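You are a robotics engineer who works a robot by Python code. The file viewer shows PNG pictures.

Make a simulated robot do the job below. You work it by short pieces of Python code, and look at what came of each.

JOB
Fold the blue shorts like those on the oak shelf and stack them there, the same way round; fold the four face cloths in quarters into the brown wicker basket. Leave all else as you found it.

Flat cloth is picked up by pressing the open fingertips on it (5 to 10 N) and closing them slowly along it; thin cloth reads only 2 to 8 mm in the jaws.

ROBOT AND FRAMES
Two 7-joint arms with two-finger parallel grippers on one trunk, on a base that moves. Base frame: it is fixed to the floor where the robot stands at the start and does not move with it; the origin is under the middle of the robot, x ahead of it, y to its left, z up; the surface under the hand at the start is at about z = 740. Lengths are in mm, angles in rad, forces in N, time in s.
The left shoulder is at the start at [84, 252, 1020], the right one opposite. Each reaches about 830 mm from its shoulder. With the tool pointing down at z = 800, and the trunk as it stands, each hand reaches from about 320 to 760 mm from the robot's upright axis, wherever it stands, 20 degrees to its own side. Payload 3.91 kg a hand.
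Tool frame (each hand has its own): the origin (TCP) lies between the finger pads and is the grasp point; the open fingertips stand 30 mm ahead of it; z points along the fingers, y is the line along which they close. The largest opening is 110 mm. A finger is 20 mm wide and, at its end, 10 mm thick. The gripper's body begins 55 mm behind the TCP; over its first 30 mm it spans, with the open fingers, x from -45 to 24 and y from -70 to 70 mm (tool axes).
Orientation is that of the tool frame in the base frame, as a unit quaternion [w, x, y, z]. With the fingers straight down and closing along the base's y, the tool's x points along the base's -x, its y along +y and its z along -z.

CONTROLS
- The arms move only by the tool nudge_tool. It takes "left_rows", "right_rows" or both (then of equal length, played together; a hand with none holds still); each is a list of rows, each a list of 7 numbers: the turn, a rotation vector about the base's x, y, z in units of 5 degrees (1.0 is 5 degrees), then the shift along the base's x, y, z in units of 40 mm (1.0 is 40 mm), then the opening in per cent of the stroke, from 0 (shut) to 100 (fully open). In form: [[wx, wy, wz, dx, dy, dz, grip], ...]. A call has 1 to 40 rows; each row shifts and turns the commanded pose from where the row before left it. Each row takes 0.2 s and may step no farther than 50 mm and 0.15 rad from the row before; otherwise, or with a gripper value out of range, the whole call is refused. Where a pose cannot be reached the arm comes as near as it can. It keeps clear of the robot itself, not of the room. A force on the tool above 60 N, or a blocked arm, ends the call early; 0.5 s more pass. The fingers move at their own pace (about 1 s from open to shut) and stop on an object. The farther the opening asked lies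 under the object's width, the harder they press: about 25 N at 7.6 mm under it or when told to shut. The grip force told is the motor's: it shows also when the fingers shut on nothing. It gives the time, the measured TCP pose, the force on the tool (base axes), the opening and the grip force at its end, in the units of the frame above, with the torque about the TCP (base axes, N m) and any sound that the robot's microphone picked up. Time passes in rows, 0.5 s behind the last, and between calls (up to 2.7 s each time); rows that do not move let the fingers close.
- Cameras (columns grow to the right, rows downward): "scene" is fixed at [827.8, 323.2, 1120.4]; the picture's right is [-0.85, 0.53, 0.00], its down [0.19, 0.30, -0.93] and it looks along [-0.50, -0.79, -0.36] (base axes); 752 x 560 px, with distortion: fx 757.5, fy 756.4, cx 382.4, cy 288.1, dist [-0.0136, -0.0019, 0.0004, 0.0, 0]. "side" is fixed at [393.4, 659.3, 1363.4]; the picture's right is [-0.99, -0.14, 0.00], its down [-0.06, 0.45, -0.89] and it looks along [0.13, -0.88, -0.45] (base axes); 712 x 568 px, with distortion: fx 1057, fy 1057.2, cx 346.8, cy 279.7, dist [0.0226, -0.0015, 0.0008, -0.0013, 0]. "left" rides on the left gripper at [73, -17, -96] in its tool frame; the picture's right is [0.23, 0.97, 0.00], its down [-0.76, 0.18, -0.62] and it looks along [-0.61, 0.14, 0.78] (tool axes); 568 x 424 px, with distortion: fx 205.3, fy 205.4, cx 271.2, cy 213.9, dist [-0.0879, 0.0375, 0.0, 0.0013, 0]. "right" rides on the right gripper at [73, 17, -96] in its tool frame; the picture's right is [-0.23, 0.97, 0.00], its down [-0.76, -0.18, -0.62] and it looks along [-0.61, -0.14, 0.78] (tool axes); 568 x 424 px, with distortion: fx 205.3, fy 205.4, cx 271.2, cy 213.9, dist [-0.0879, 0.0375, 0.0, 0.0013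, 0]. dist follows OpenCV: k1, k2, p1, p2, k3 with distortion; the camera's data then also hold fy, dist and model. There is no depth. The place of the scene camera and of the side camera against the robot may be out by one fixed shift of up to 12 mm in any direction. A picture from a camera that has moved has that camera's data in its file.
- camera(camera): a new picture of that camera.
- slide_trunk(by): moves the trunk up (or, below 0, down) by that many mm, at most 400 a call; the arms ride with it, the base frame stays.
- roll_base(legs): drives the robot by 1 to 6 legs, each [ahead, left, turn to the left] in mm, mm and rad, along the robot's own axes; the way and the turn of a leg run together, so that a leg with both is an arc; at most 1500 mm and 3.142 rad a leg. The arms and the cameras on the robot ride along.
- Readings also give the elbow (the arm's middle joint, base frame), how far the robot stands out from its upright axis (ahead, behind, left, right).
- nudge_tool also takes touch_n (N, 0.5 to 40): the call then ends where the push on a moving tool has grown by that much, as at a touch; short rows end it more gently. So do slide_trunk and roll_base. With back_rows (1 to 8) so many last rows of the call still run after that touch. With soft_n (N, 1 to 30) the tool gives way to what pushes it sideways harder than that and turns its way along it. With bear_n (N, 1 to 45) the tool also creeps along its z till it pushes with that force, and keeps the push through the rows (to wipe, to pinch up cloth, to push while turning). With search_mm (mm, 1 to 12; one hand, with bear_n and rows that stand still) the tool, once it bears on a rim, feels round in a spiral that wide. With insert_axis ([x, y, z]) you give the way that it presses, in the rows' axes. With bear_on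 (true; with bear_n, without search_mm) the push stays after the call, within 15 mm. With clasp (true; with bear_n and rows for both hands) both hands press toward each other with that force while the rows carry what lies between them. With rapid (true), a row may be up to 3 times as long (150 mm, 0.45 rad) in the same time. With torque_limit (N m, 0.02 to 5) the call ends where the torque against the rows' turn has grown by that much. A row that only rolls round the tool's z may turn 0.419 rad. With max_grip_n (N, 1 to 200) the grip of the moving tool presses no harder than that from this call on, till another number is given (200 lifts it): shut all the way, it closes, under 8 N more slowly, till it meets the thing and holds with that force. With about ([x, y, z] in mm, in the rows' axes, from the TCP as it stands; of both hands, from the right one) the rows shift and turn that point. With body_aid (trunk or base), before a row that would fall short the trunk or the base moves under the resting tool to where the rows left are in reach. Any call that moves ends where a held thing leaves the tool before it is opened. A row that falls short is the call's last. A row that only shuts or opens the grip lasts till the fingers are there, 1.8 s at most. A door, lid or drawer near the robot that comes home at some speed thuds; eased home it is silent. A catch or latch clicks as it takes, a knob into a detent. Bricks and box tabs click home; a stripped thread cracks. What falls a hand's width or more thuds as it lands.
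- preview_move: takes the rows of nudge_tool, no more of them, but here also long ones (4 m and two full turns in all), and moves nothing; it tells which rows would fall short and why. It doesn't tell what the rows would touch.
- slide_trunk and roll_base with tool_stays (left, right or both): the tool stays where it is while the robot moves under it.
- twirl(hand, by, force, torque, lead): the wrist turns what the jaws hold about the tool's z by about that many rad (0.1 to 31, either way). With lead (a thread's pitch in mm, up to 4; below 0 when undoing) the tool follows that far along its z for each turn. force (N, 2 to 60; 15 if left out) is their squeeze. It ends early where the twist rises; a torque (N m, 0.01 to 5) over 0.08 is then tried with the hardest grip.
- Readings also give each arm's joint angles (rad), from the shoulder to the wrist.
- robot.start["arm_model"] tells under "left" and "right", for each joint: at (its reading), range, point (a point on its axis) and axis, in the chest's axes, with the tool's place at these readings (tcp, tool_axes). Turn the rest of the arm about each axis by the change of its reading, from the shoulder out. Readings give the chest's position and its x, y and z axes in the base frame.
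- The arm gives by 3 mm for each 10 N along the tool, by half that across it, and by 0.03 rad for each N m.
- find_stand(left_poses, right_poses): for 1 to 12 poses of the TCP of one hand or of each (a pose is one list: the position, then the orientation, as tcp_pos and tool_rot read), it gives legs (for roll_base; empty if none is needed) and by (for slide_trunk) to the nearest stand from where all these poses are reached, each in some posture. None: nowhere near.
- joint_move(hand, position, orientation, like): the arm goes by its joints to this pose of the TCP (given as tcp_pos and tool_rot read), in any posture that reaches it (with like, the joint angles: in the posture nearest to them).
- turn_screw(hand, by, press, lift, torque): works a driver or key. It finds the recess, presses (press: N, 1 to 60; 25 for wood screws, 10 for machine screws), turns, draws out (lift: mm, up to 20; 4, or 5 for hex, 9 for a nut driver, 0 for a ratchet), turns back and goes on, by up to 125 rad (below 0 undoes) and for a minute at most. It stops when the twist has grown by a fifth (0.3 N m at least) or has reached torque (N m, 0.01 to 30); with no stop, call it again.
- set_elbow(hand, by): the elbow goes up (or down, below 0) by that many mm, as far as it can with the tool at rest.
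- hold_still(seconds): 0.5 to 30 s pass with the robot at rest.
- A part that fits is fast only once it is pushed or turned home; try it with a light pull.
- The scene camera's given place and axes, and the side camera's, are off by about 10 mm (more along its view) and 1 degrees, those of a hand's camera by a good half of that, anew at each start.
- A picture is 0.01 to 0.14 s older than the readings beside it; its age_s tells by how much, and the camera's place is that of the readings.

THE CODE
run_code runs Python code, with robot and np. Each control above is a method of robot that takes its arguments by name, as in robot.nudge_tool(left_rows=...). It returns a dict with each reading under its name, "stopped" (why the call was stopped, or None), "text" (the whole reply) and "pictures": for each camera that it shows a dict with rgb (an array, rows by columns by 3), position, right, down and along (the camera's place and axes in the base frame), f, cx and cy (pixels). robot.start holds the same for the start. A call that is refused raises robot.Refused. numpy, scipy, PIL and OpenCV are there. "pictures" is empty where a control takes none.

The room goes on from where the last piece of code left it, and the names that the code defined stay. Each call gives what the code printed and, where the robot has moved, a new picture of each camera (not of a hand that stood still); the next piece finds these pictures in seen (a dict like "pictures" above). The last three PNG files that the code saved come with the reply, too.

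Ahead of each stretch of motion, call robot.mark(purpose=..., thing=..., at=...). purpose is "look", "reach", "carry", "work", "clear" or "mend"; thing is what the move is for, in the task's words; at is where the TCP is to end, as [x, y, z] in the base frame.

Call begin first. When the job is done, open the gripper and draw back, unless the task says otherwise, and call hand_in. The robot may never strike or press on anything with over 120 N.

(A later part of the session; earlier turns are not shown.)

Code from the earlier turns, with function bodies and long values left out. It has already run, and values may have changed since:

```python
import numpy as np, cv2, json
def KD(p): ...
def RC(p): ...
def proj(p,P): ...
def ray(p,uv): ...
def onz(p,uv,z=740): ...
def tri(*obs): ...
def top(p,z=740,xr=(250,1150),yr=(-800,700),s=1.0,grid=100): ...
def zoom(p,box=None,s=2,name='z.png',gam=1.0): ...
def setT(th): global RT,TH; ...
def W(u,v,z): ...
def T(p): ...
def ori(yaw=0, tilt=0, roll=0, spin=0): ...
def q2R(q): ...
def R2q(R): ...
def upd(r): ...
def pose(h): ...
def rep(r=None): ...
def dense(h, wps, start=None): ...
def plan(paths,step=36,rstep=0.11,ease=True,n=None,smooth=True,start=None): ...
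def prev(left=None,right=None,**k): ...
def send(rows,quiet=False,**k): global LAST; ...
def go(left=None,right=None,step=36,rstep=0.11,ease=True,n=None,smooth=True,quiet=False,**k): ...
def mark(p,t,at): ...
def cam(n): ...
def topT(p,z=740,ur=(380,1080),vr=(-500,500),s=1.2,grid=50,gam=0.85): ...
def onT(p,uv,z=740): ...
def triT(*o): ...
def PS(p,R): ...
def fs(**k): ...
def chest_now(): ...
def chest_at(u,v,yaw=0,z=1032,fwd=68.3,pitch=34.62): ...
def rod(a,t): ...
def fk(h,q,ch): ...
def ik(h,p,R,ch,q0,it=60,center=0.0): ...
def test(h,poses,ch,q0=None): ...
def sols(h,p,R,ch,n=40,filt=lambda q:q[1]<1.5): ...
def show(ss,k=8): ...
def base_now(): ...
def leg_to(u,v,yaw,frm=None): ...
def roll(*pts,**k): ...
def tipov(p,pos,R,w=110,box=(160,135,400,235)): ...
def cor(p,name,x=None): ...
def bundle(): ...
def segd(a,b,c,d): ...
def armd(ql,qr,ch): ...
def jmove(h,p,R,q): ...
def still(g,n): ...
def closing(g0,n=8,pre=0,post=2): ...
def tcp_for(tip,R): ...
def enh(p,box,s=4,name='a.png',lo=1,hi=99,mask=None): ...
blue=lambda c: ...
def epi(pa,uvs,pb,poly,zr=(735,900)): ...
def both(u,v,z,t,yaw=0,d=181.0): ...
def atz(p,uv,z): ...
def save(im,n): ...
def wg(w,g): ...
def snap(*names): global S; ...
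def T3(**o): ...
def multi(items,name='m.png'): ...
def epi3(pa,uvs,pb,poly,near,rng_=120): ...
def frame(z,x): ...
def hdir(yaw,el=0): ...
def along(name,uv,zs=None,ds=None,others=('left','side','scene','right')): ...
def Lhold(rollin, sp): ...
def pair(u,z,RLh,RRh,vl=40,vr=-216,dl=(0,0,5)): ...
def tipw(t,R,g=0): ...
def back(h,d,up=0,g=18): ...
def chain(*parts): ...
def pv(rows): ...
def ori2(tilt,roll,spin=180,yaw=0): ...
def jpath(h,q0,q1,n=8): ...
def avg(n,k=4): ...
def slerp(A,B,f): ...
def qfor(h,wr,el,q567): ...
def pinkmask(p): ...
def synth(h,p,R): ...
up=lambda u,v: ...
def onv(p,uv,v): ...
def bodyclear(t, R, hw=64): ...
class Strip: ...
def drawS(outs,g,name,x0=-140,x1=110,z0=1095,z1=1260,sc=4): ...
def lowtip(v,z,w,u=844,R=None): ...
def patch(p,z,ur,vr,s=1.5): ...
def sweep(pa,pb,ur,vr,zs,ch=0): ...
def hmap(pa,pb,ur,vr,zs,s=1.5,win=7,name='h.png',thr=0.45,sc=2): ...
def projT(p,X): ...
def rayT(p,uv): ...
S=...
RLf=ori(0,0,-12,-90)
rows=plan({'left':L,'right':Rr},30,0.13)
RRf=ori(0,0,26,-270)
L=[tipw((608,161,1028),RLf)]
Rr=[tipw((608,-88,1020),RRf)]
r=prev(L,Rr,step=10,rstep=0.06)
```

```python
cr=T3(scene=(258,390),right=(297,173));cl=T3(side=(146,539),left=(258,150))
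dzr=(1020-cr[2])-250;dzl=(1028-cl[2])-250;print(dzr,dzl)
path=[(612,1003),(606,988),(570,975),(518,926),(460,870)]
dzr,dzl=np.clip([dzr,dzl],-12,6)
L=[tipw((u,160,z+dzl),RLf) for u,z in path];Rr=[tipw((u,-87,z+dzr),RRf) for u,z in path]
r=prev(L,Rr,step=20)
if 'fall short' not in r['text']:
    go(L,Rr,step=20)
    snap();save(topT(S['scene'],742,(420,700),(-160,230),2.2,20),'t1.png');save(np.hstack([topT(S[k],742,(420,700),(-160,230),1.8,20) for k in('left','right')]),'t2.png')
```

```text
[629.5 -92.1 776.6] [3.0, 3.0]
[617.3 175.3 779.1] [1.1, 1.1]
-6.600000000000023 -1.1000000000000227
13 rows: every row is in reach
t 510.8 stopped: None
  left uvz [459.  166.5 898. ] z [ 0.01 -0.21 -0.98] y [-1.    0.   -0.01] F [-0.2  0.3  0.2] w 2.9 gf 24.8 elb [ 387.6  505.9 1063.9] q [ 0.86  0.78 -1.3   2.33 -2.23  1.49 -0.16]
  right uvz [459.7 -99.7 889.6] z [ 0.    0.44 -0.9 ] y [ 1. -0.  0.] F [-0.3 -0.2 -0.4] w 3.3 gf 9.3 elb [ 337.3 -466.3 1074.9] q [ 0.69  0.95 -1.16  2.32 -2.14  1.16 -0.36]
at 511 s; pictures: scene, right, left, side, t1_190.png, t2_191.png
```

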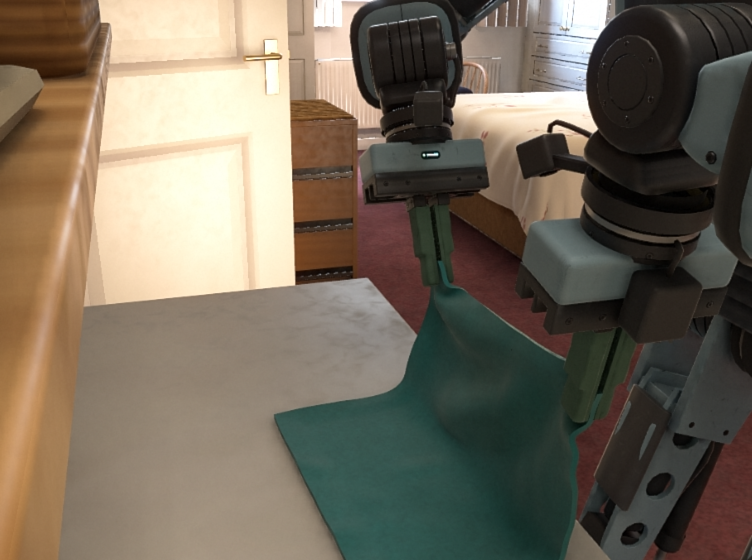

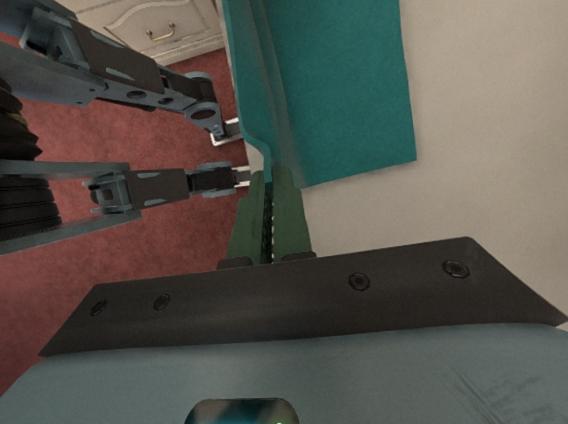

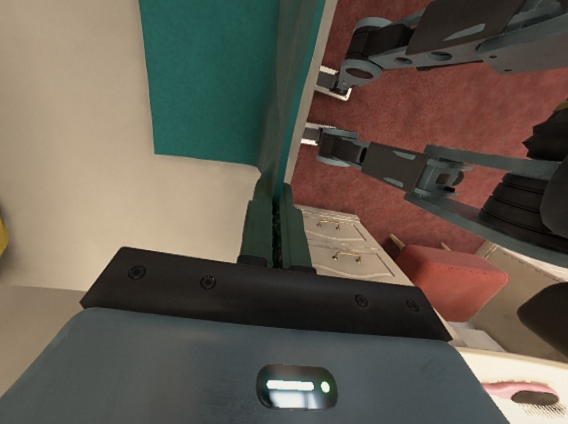

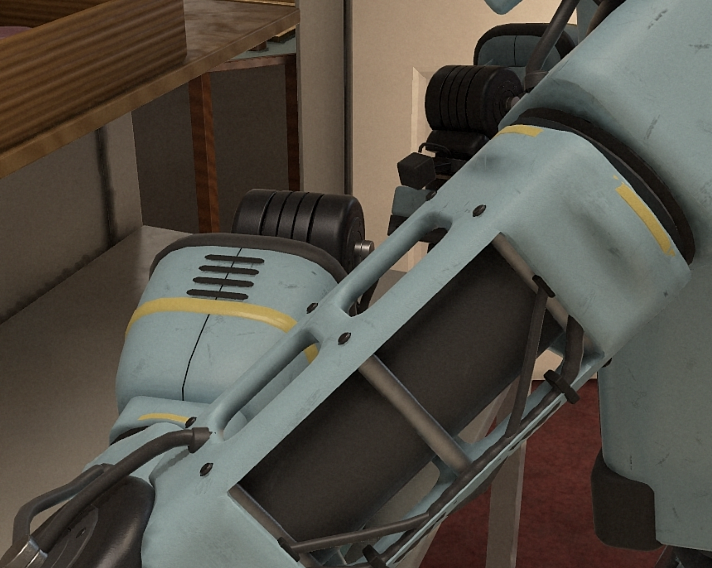

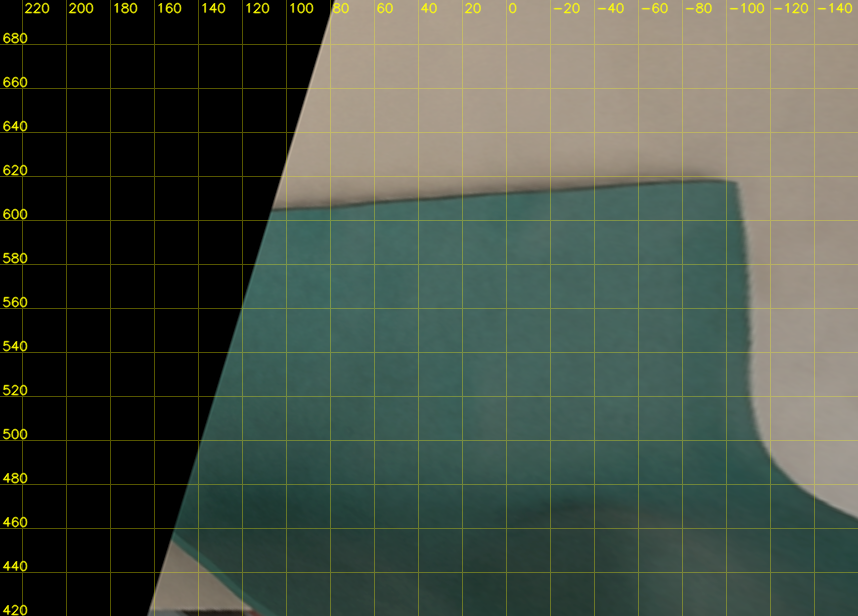

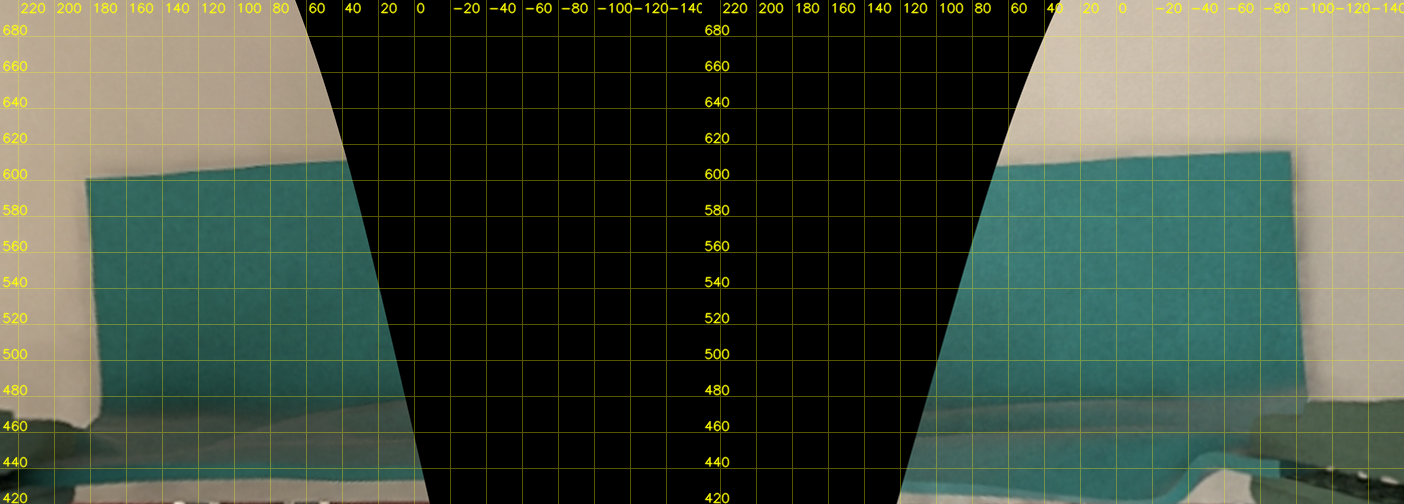

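```python
fp=[(499,857,-10,.35),(543,825,-22,.7),(573,790,-32,.95),(586,757,-36,1)]
L=[tipw((u-9*f,160+5*f,z),ori(3*f,t,-12,-90)) for u,z,t,f in fp]
Rr=[tipw((u+6*f,-87+5*f,z-5*(1-f)+1),ori(3*f,t*0.9,26-4*f,-270)) for u,z,t,f in fp]
for h,w in(('L',L[-1]),('R',Rr[-1])):
    print(h,min(T(w[0]+w[1].apply([x,y,z]))[2] for x in(-45,24) for y in(-70,70) for z in(-55,-85)))
r=prev(L,Rr,step=18,rstep=0.08)
if 'fall short' not in r['text']:
    go(L,Rr,step=18,rstep=0.08)
    snap();multi([('left',(150,60,400,260),3.5,0.6),('right',(150,60,400,260),3.5,0.6)],'m2.png')
```

```text
L 775.5
R 772.8
12 rows: every row is in reach
t 513.9 stopped: None
  left uvz [594.9 172.8 780.6] z [-0.57 -0.24 -0.79] y [-0.8  -0.04  0.59] F [-1.1  2.4  1. ] w 2.9 gf 25.3 elb [ 461.5  375.2 1043.9] q [ 0.99  0.34 -1.25  1.01 -1.62  1.61 -0.87]
  right uvz [607.8 -92.5 781.9] z [-0.52  0.35 -0.78] y [ 0.84  0.04 -0.54] F [-0.2 -0.3 -0.3] w 3.3 gf 9.7 elb [ 457.9 -304.1 1043. ] q [ 0.97  0.37 -1.2   1.01 -1.58  1.54 -1.01]
at 514 s; pictures: scene, right, left, side, m2_192.png
```

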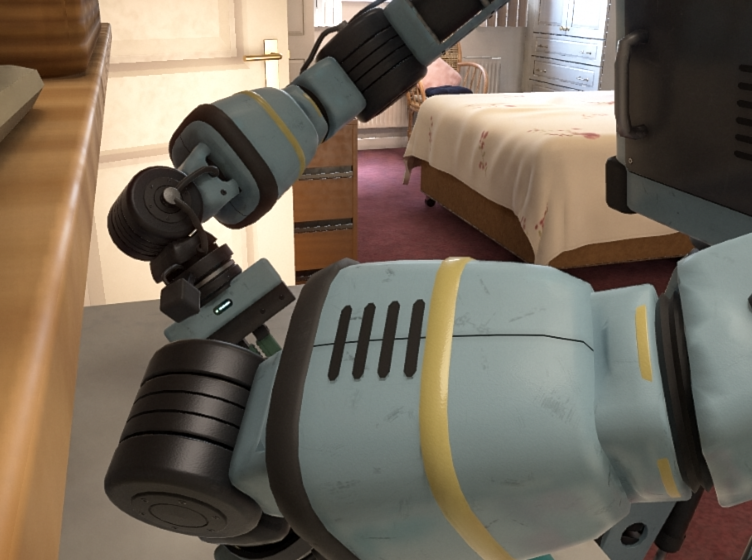

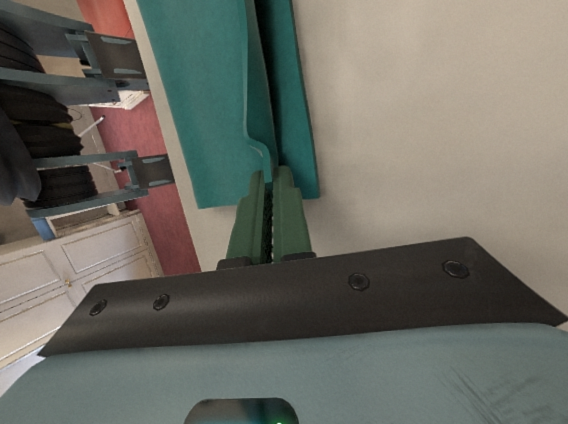

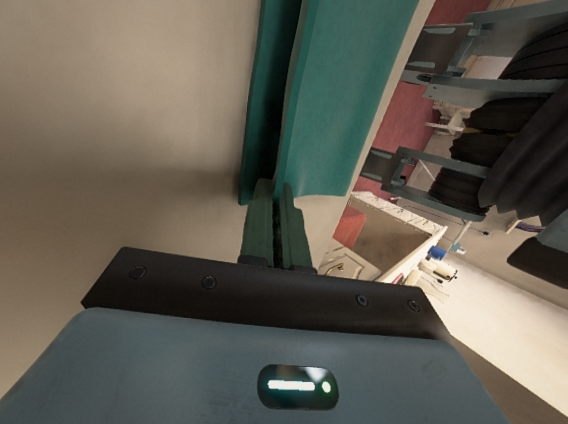

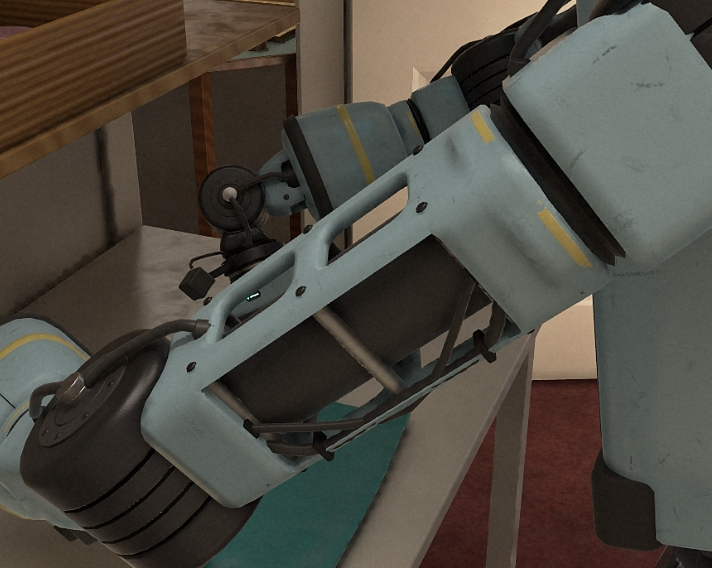

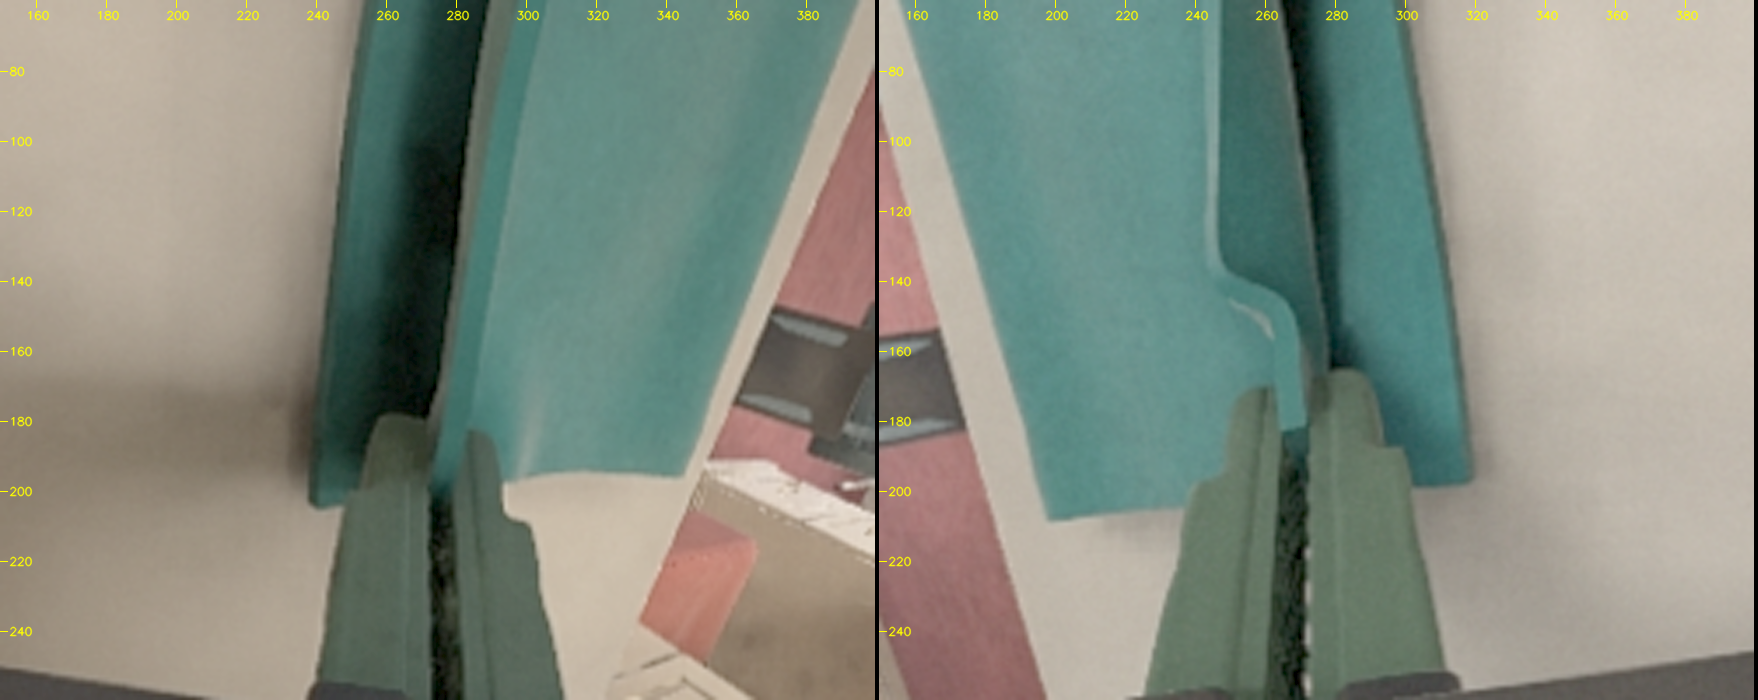

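```python
Rs=ori(0,30,0,180);Rpark2=ori(0,0,35,90)
L0=[back('left',38,0,18)];R0_=[back('right',38,0,18)]
pl,Rl0=pose('left');pr,Rr0=pose('right')
L1=[tipw((580,165,820),slerp(Rl0,Rs,.35),30),tipw((545,135,830),slerp(Rl0,Rs,.75),40),tipw((535,117,800),Rs,40)]
R1=[tipw((590,-130,835),slerp(Rr0,Rpark2,.45),30),tipw((575,-200,895),slerp(Rr0,Rpark2,.85),40),tipw((560,-250,925),Rpark2,45)]
test('left',[w[:2] for w in L0+L1],chest_now());test('right',[w[:2] for w in R0_+R1],chest_now())
rows=chain((L0,R0_,dict(step=13)),(L1,R1,dict(step=30,rstep=0.13)))
rows['left_rows']=still(14,2)+rows['left_rows'];rows['right_rows']=still(14,2)+rows['right_rows']
for k in rows:
    for r_ in rows[k]: r_[6]=max(r_[6],14.)
if pv(rows):
    mark('clear','teal face cloth',L1[-1][0]);send(rows)
    snap();save(np.hstack([topT(S[k],746,(420,680),(-140,230),2,20) for k in('left','scene')]),'t2.png');save(topT(S['right'],746,(420,680),(-140,230),2,20),'t1.png')
```

```text
left [616.4 181.9 810.6] err 0.0 0.0 q [ 1.04  0.34 -1.23  1.   -1.6   1.67 -0.87] elbow [ 473.  378. 1059.] wrist [724. 228. 960.]
left [585.3 175.9 847.5] err 0.0 0.0 q [ 0.91  0.66 -1.16  1.7  -1.82  1.33 -0.06] elbow [ 416.  475. 1058.] wrist [ 618.  245. 1021.]
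left [536.3 141.6 857.9] err 0.0 0.0 q [ 0.72  0.66 -1.22  2.14 -2.61  1.38  0.94] elbow [ 376.  473. 1023.] wrist [ 481.  183. 1035.]
left [520. 117. 826.] err 0.0 0.0 q [ 1.35  0.35 -2.13  2.07 -2.75  1.43  2.08] elbow [ 508.  384. 1121.] wrist [425. 117. 991.]
right [ 627.5 -105.7  811.6] err 0.0 0.0 q [ 1.02  0.39 -1.18  1.01 -1.55  1.6  -1.01] elbow [ 468. -311. 1057.] wrist [ 726. -172.  960.]
right [ 598.7 -143.7  860.2] err 0.0 0.0 q [ 0.91  0.73 -1.09  1.57 -1.57  1.39 -0.9 ] elbow [ 410. -413. 1070.] wrist [ 654. -230. 1020.]
right [ 577.4 -216.3  920.1] err 0.0 0.0 q [ 0.79  1.07 -0.94  1.87 -1.49  1.2  -1.  ] elbow [ 339. -492. 1120.] wrist [ 592. -320. 1079.]
right [ 560.  -267.2  949.6] err 0.0 0.0 q [ 0.7   1.28 -0.85  1.95 -1.35  1.1  -1.15] elbow [ 295. -524. 1164.] wrist [ 560. -376. 1105.]
21 rows: every row is in reach
t 519.3 stopped: None
  left uvz [520.3 116.5 826.1] z [ 0.5  -0.   -0.87] y [-0. -1.  0.] F [-0.5 -0.6 -0.4] w 43.9 gf 0.1 elb [ 464.7  413.4 1066.8] q [ 1.11  0.45 -1.88  2.07 -2.86  1.51  1.83]
  right uvz [ 560.4 -267.4  949.7] z [-0.    0.57 -0.82] y [ 1.  0. -0.] F [-0.1 -0.4 -0.4] w 48.4 gf 0.0 elb [ 296.3 -523.7 1164.1] q [ 0.71  1.28 -0.86  1.95 -1.35  1.11 -1.15]
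at 519 s; pictures: scene, right, left, side, t2_193.png, t1_194.png
```

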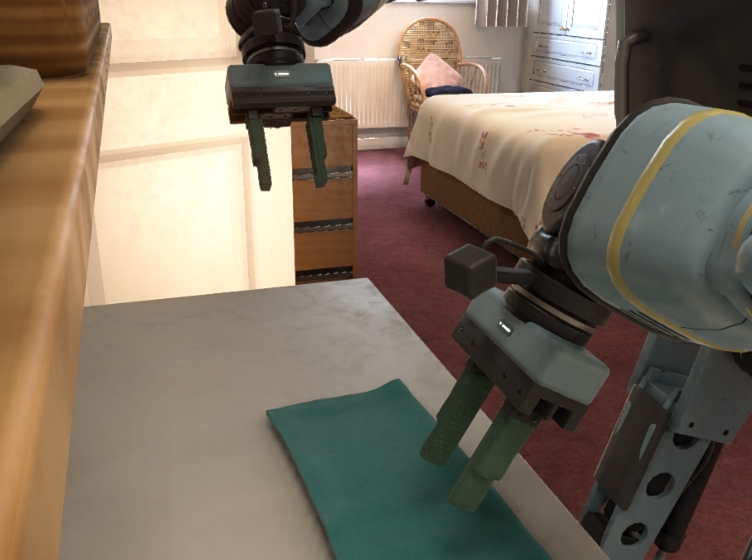

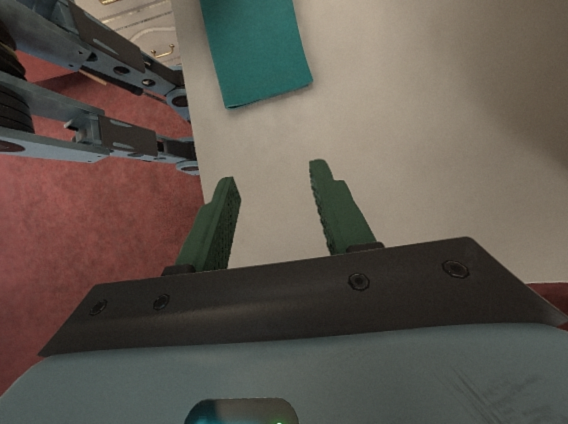

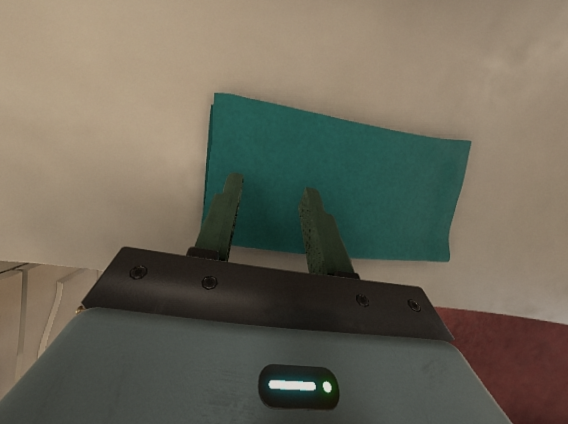

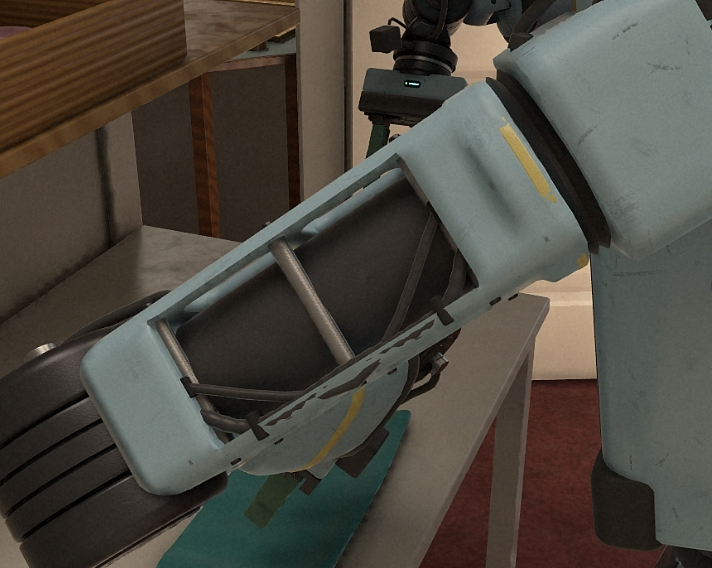

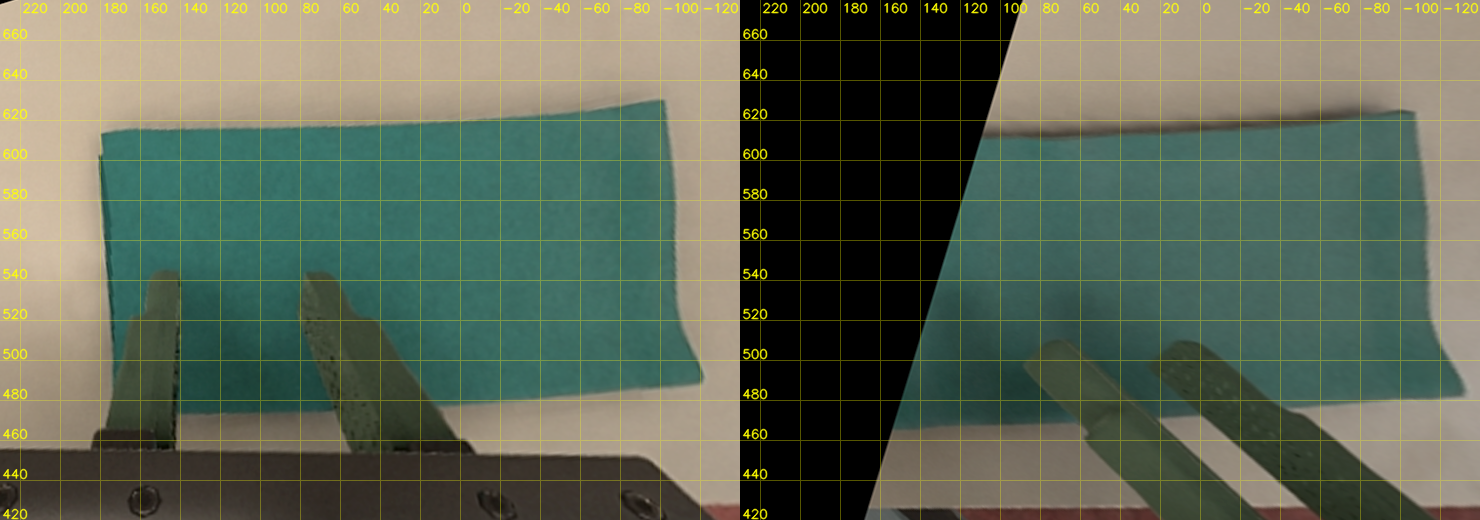

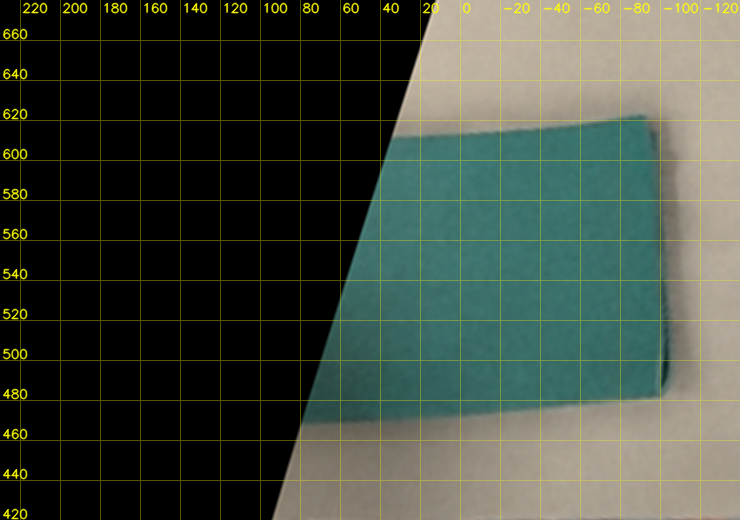

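```python
L=[tipw((551,114,754),Rs,40)]
L2=[tipw((554,427,754),Rs,40)]
r=prev(L+L2,None,step=25)
if 'fall short' not in r['text']:
    mark('work','teal face cloth',L2[-1][0])
    go(L,None,step=16,quiet=True)
    p,R=pose('left');d=L2[0][0]-p;d[2]=0;n=15
    f=np.diff((1-np.cos(np.linspace(0,np.pi,n+1)))/2*0.5+np.linspace(0,1,n+1)*0.5)
    rows={'left_rows':still(40,3)+[[0,0,0,*(d*x/40),40.] for x in f]}
    send(rows,bear_n=4)
    snap('left');save(topT(S['left'],746,(420,680),(170,540),2.4,20),'t1.png')
```

```text
16 rows: left hand would fall short: row 10, 11, 12, 13, 14, 15, 16 (row 10: joint 3, 5 at its end (1 is at the shoulder); short by 10.0 mm and 0.017 rad; another posture of the arm reaches the last pose; with body_aid the robot looks for a place from which the rows are in reach)
at 519 s; pictures: scene, side
```

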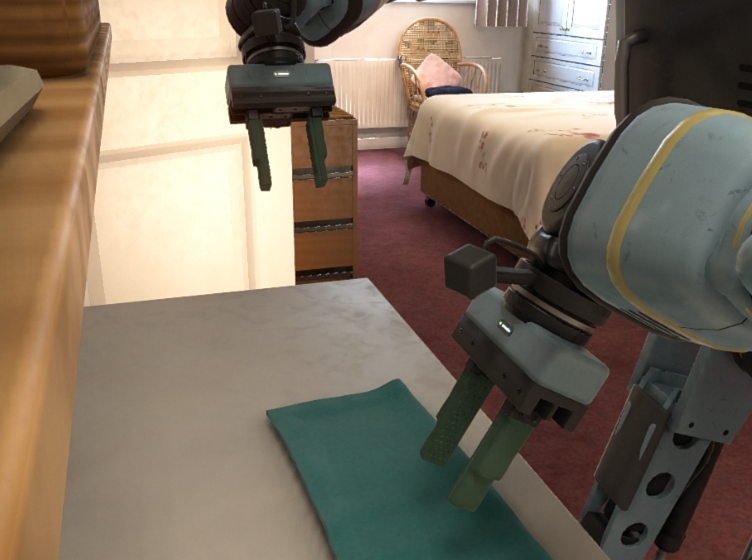

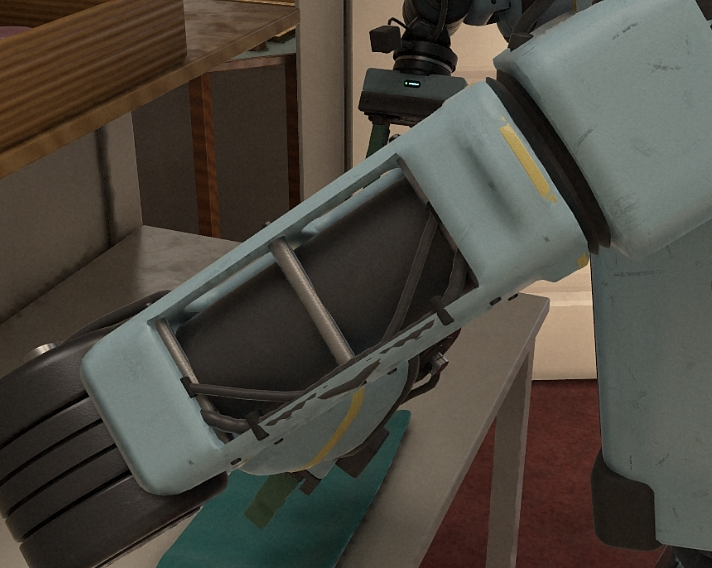

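```python
Rflat=ori2(30,-65)
for t in(10,0,-8):
    Rs=ori(0,t,0,180);print('tilt',t)
    L=[tipw((545,114,752),Rs,40)];L2=[tipw((547,427,752),Rs,40)]
    q=test('left',[L[0][:2],tipw((546,270,752),Rs)[:2],L2[0][:2]],chest_now())
    r=prev(L+L2,None,step=25)
q1=test('left',[tipw((545,460,800),slerp(Rs,Rflat,.4))[:2],tipw((540,492,760),slerp(Rs,Rflat,.8))[:2],tipw((540,492,734),Rflat)[:2],tipw((556,461.5,732),Rflat)[:2]],chest_now(),q0=q)
```

```text
tilt 10
left [539.8 114.  781.5] err 0.1 0.0 q [ 1.13  0.42 -1.8   1.8  -2.41  1.28  1.59] elbow [ 474.  403. 1073.] wrist [507. 114. 969.]
left [540.8 270.  781.5] err 0.0 0.0 q [ 1.17  0.85 -1.85  1.95 -2.42  1.08  1.4 ] elbow [ 417.  523. 1121.] wrist [508. 270. 969.]
left [541.8 427.  781.5] err 0.0 0.0 q [ 1.23  1.18 -1.92  1.86 -2.27  0.79  1.02] elbow [ 344.  590. 1173.] wrist [509. 427. 969.]
17 rows: every row is in reach
tilt 0
left [545. 114. 782.] err 0.1 0.0 q [ 1.16  0.4  -1.76  1.7  -2.16  1.27  1.43] elbow [ 481.  396. 1080.] wrist [545. 114. 972.]
left [546. 270. 782.] err 0.1 0.0 q [ 1.19  0.81 -1.79  1.84 -2.14  1.12  1.21] elbow [ 427.  514. 1120.] wrist [546. 270. 972.]
left [547. 427. 782.] err 0.1 0.0 q [ 1.21  1.12 -1.82  1.76 -1.99  0.94  0.8 ] elbow [ 360.  580. 1164.] wrist [547. 427. 972.]
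19 rows: every row is in reach
tilt -8
left [549.2 114.  781.7] err 0.0 0.0 q [ 1.17  0.38 -1.73  1.59 -1.98  1.28  1.3 ] elbow [ 486.  387. 1082.] wrist [576. 114. 970.]
left [550.2 270.  781.7] err 0.0 0.0 q [ 1.19  0.77 -1.75  1.74 -1.95  1.19  1.07] elbow [ 436.  502. 1117.] wrist [577. 270. 970.]
left [551.2 427.  781.7] err 0.0 0.0 q [ 1.19  1.06 -1.76  1.65 -1.83  1.07  0.67] elbow [ 375.  569. 1154.] wrist [578. 427. 970.]
20 rows: every row is in reach
left [541.4 472.7 826.9] err 0.0 0.0 q [ 1.08  1.37 -1.64  1.67 -1.22  0.69  0.08] elbow [ 289.  613. 1196.] wrist [518. 553. 998.]
left [528.4 513.4 777.5] err 0.0 0.0 q [ 0.61  1.25 -1.4   1.19 -0.09  0.86 -1.02] elbow [ 279.  599. 1137.] wrist [455. 649. 888.]
left [525.  515.5 745. ] err 0.0 0.0 q [ 0.49  1.02 -1.32  0.78  0.14  1.21 -1.19] elbow [ 289.  560. 1069.] wrist [430. 665. 815.]
left [541. 485. 743.] err 0.0 0.0 q [ 0.51  1.02 -1.32  0.89  0.13  1.1  -1.18] elbow [ 292.  560. 1070.] wrist [446. 634. 813.]
at 519 s; pictures: scene, side
```

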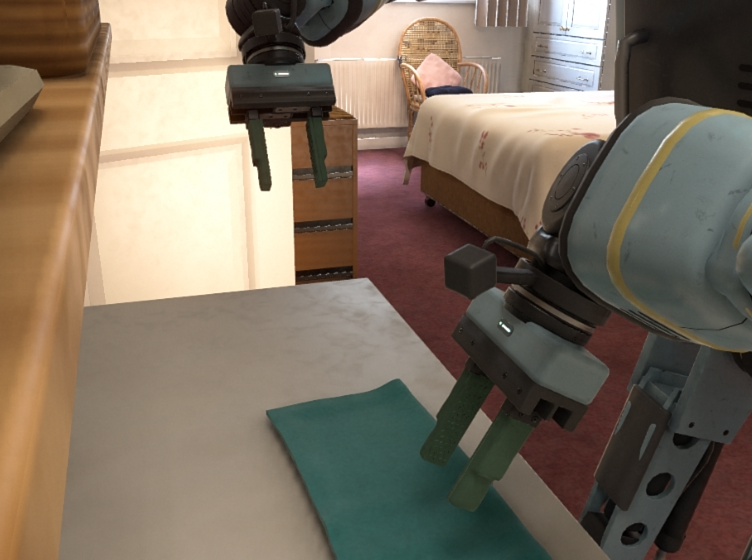

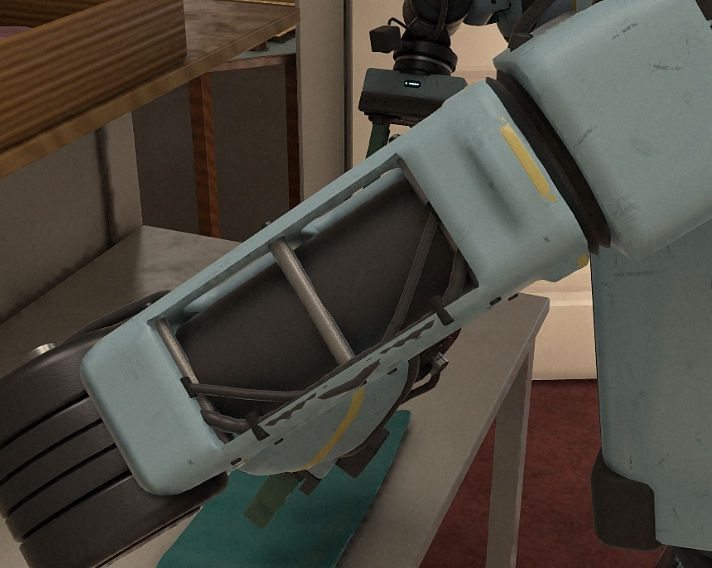

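```python
Rs=ori(0,10,0,180)
L=[tipw((545,114,751),Rs,40)];L2=[tipw((547,427,751),Rs,40)]
mark('work','teal face cloth',L2[-1][0])
go(L,None,step=16,rstep=0.08,quiet=True)
p,R=pose('left');d=L2[0][0]-p;d[2]=0;n=15
f=np.diff((1-np.cos(np.linspace(0,np.pi,n+1)))/2*0.5+np.linspace(0,1,n+1)*0.5)
rows={'left_rows':still(40,3)+[[0,0,0,*(d*x/40),40.] for x in f]}
send(rows,bear_n=4)
snap('left');save(topT(S['left'],746,(420,680),(170,540),2.4,20),'t1.png')
```

```text
t 524.8 stopped: None
  left uvz [542.3 426.7 778.8] z [ 0.17 -0.   -0.98] y [-0. -1.  0.] F [-0.5 -1.3  2.9] w 43.8 gf 0.1 elb [ 335.4  590.1 1162. ] q [ 1.1   1.19 -1.77  1.85 -2.27  0.82  0.98]
  right uvz [ 560.1 -267.6  949.6] z [-0.    0.57 -0.82] y [ 1.  0. -0.] F [-0.1 -0.3 -0.6] w 48.4 gf 0.1 elb [ 296.3 -523.7 1164.1] q [ 0.71  1.28 -0.86  1.95 -1.35  1.11 -1.15]
at 525 s; pictures: scene, left, side, t1_195.png
```

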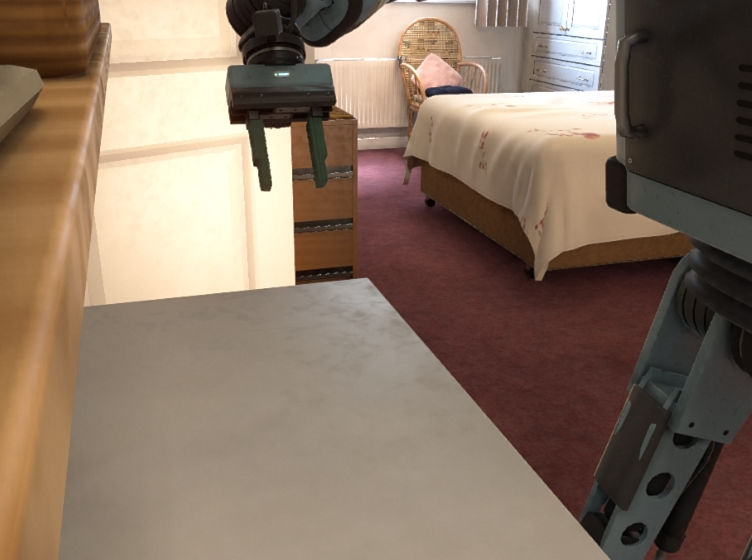

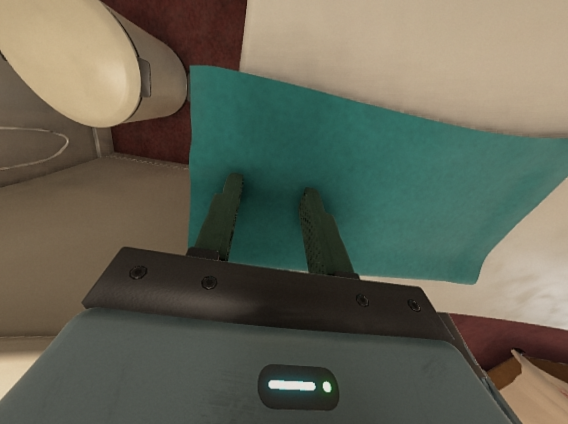

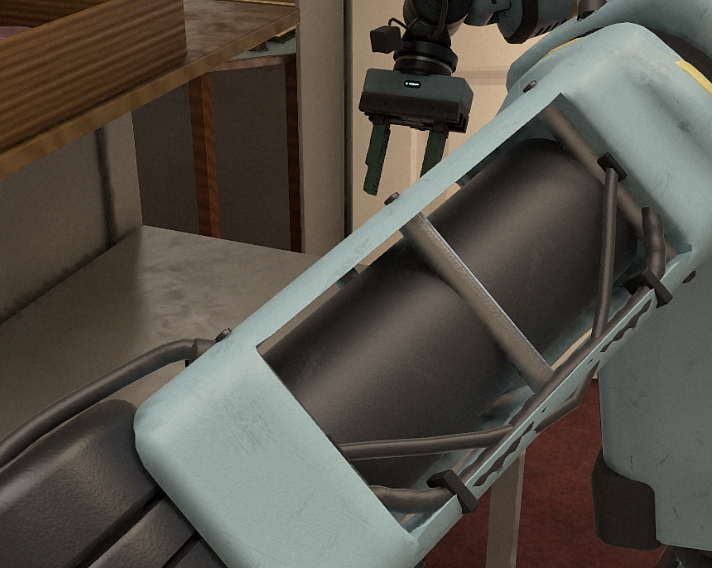

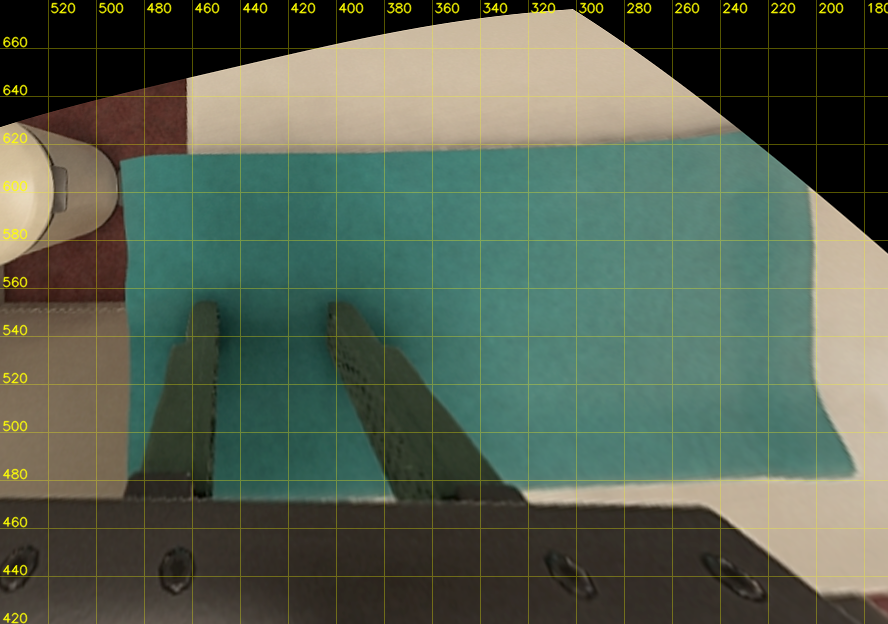

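```python
L=[tipw((546,440,780),slerp(Rs,Rflat,.08),40),tipw((544,480,790),slerp(Rs,Rflat,.5),40),tipw((540,500,762),slerp(Rs,Rflat,.9),40),tipw((539,496,735),Rflat,40)]
r=prev(L,None,step=22,rstep=0.1)
if 'fall short' not in r['text']:
    mark('reach','teal face cloth',tcp_for(W(556,461.5,732),Rflat))
    go(L,None,step=22,rstep=0.1)
    lq=avg('left',3);zoom(lq,(160,60,400,270),4.5,'z1.png',0.6)
```

```text
14 rows: every row is in reach
t 528.3 stopped: None
  left uvz [524.  519.5 744.3] z [ 0.5  -0.79 -0.36] y [-0.   -0.42  0.91] F [-0.1 -0.7 -0.1] w 43.9 gf 0.0 elb [ 292.   558.1 1066.9] q [ 0.51  1.   -1.36  0.74  0.16  1.24 -1.19]
  right uvz [ 560.3 -267.5  949.8] z [-0.    0.57 -0.82] y [ 1.  0. -0.] F [-0.4 -0.1 -0.5] w 48.4 gf 0.1 elb [ 296.3 -523.7 1164.1] q [ 0.71  1.28 -0.86  1.95 -1.35  1.11 -1.15]
at 528 s; pictures: scene, left, side, z1_196.png
```

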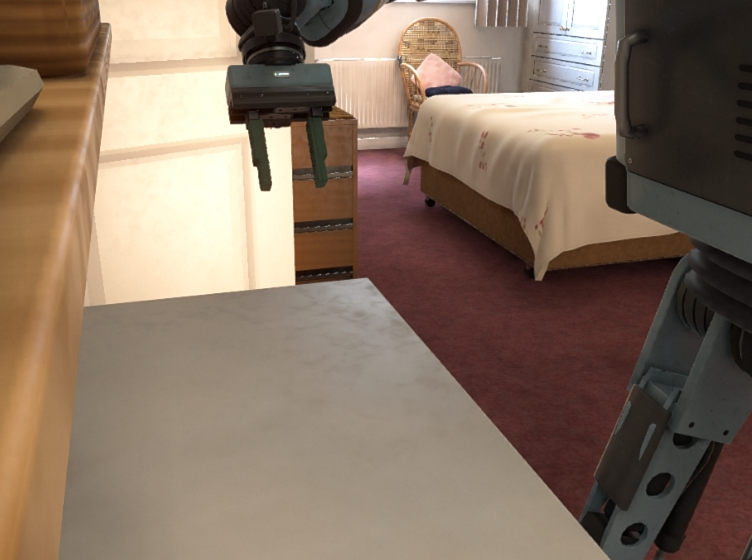

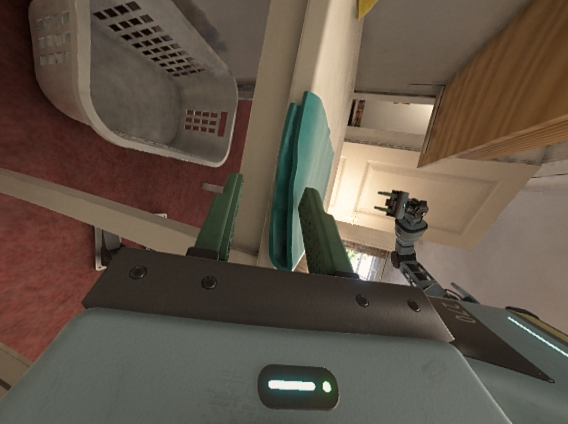

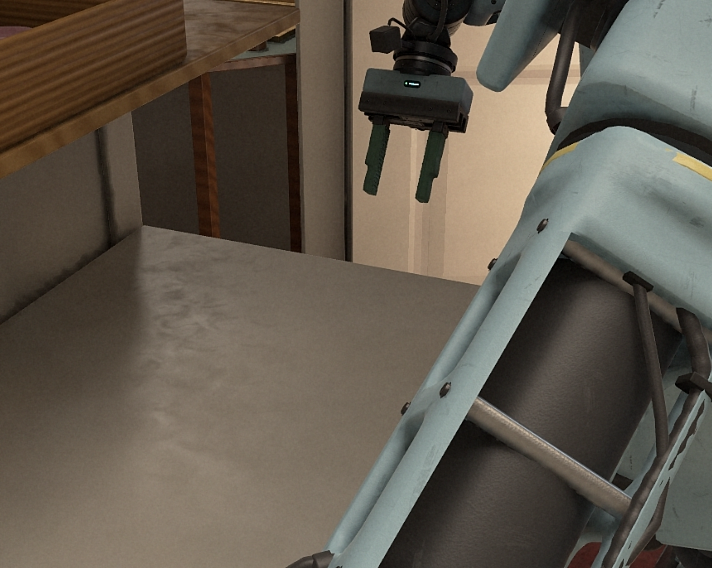

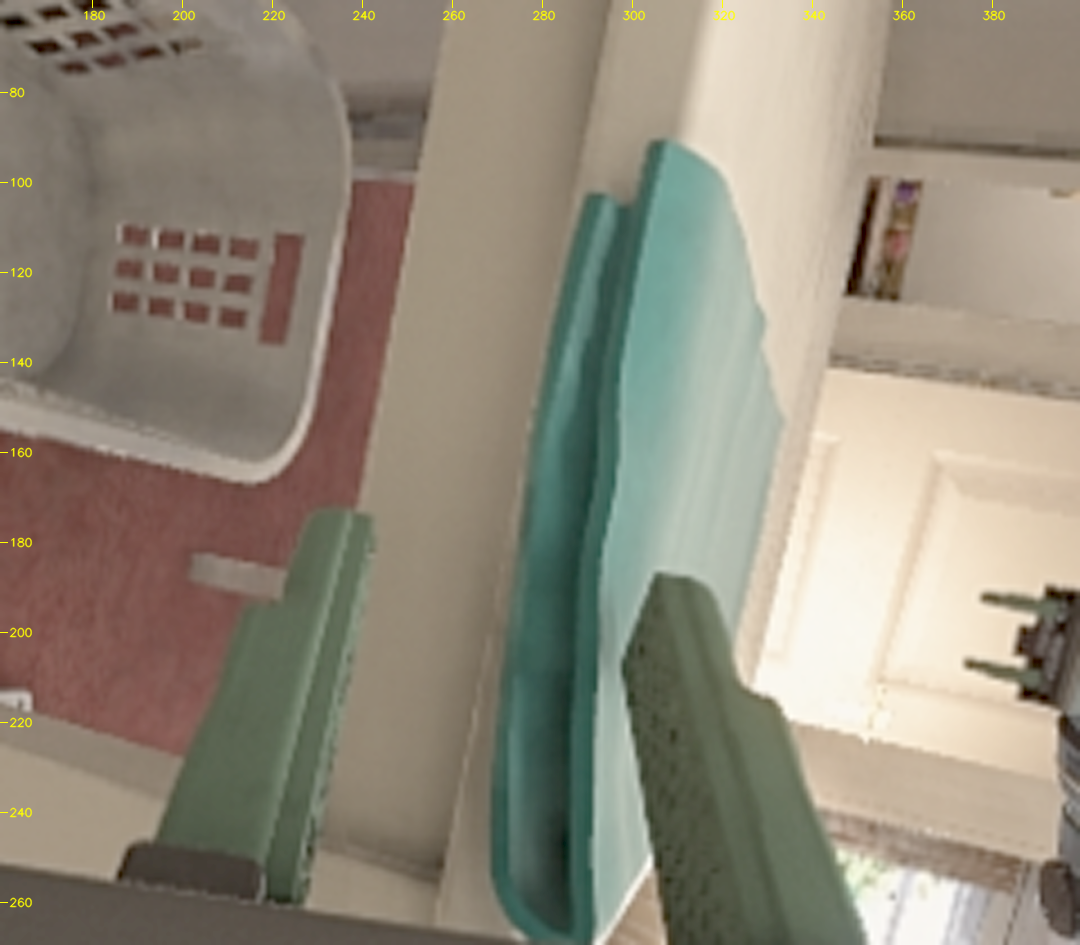

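```python
p,R=pose('left');rows=[]
for t,g in [((543,485,734),40),((547,472,733),40),((550,463,733),40),((550,464.5,735),32),((550,466,738),23),((550,467.5,741),13),((550,469,744),3),((550,469.5,745.5),0),((550,469.5,745.5),0),((550,469.5,745.5),0)]:
    q=tcp_for(W(*t),Rflat);rows.append([0,0,0,*((q-p)/40),g]);p=q
send({'left_rows':rows})
lq=avg('left',3);zoom(lq,(160,60,400,270),4.5,'z1.png',0.6)
```

```text
t 530.4 stopped: None
  left uvz [535.8 492.8 757.1] z [ 0.5  -0.79 -0.36] y [-0.   -0.42  0.91] F [-0.8 -1.2  3. ] w 6.0 gf 15.5 elb [ 288.   570.3 1082.9] q [ 0.52  1.07 -1.34  0.94  0.15  1.1  -1.18]
  right uvz [ 560.2 -267.7  949.6] z [-0.    0.57 -0.82] y [ 1.  0. -0.] F [-0.4 -0.2 -0.2] w 48.4 gf 0.0 elb [ 296.3 -523.7 1164.1] q [ 0.71  1.28 -0.86  1.95 -1.35  1.11 -1.15]
at 530 s; pictures: scene, left, side, z1_197.png
```

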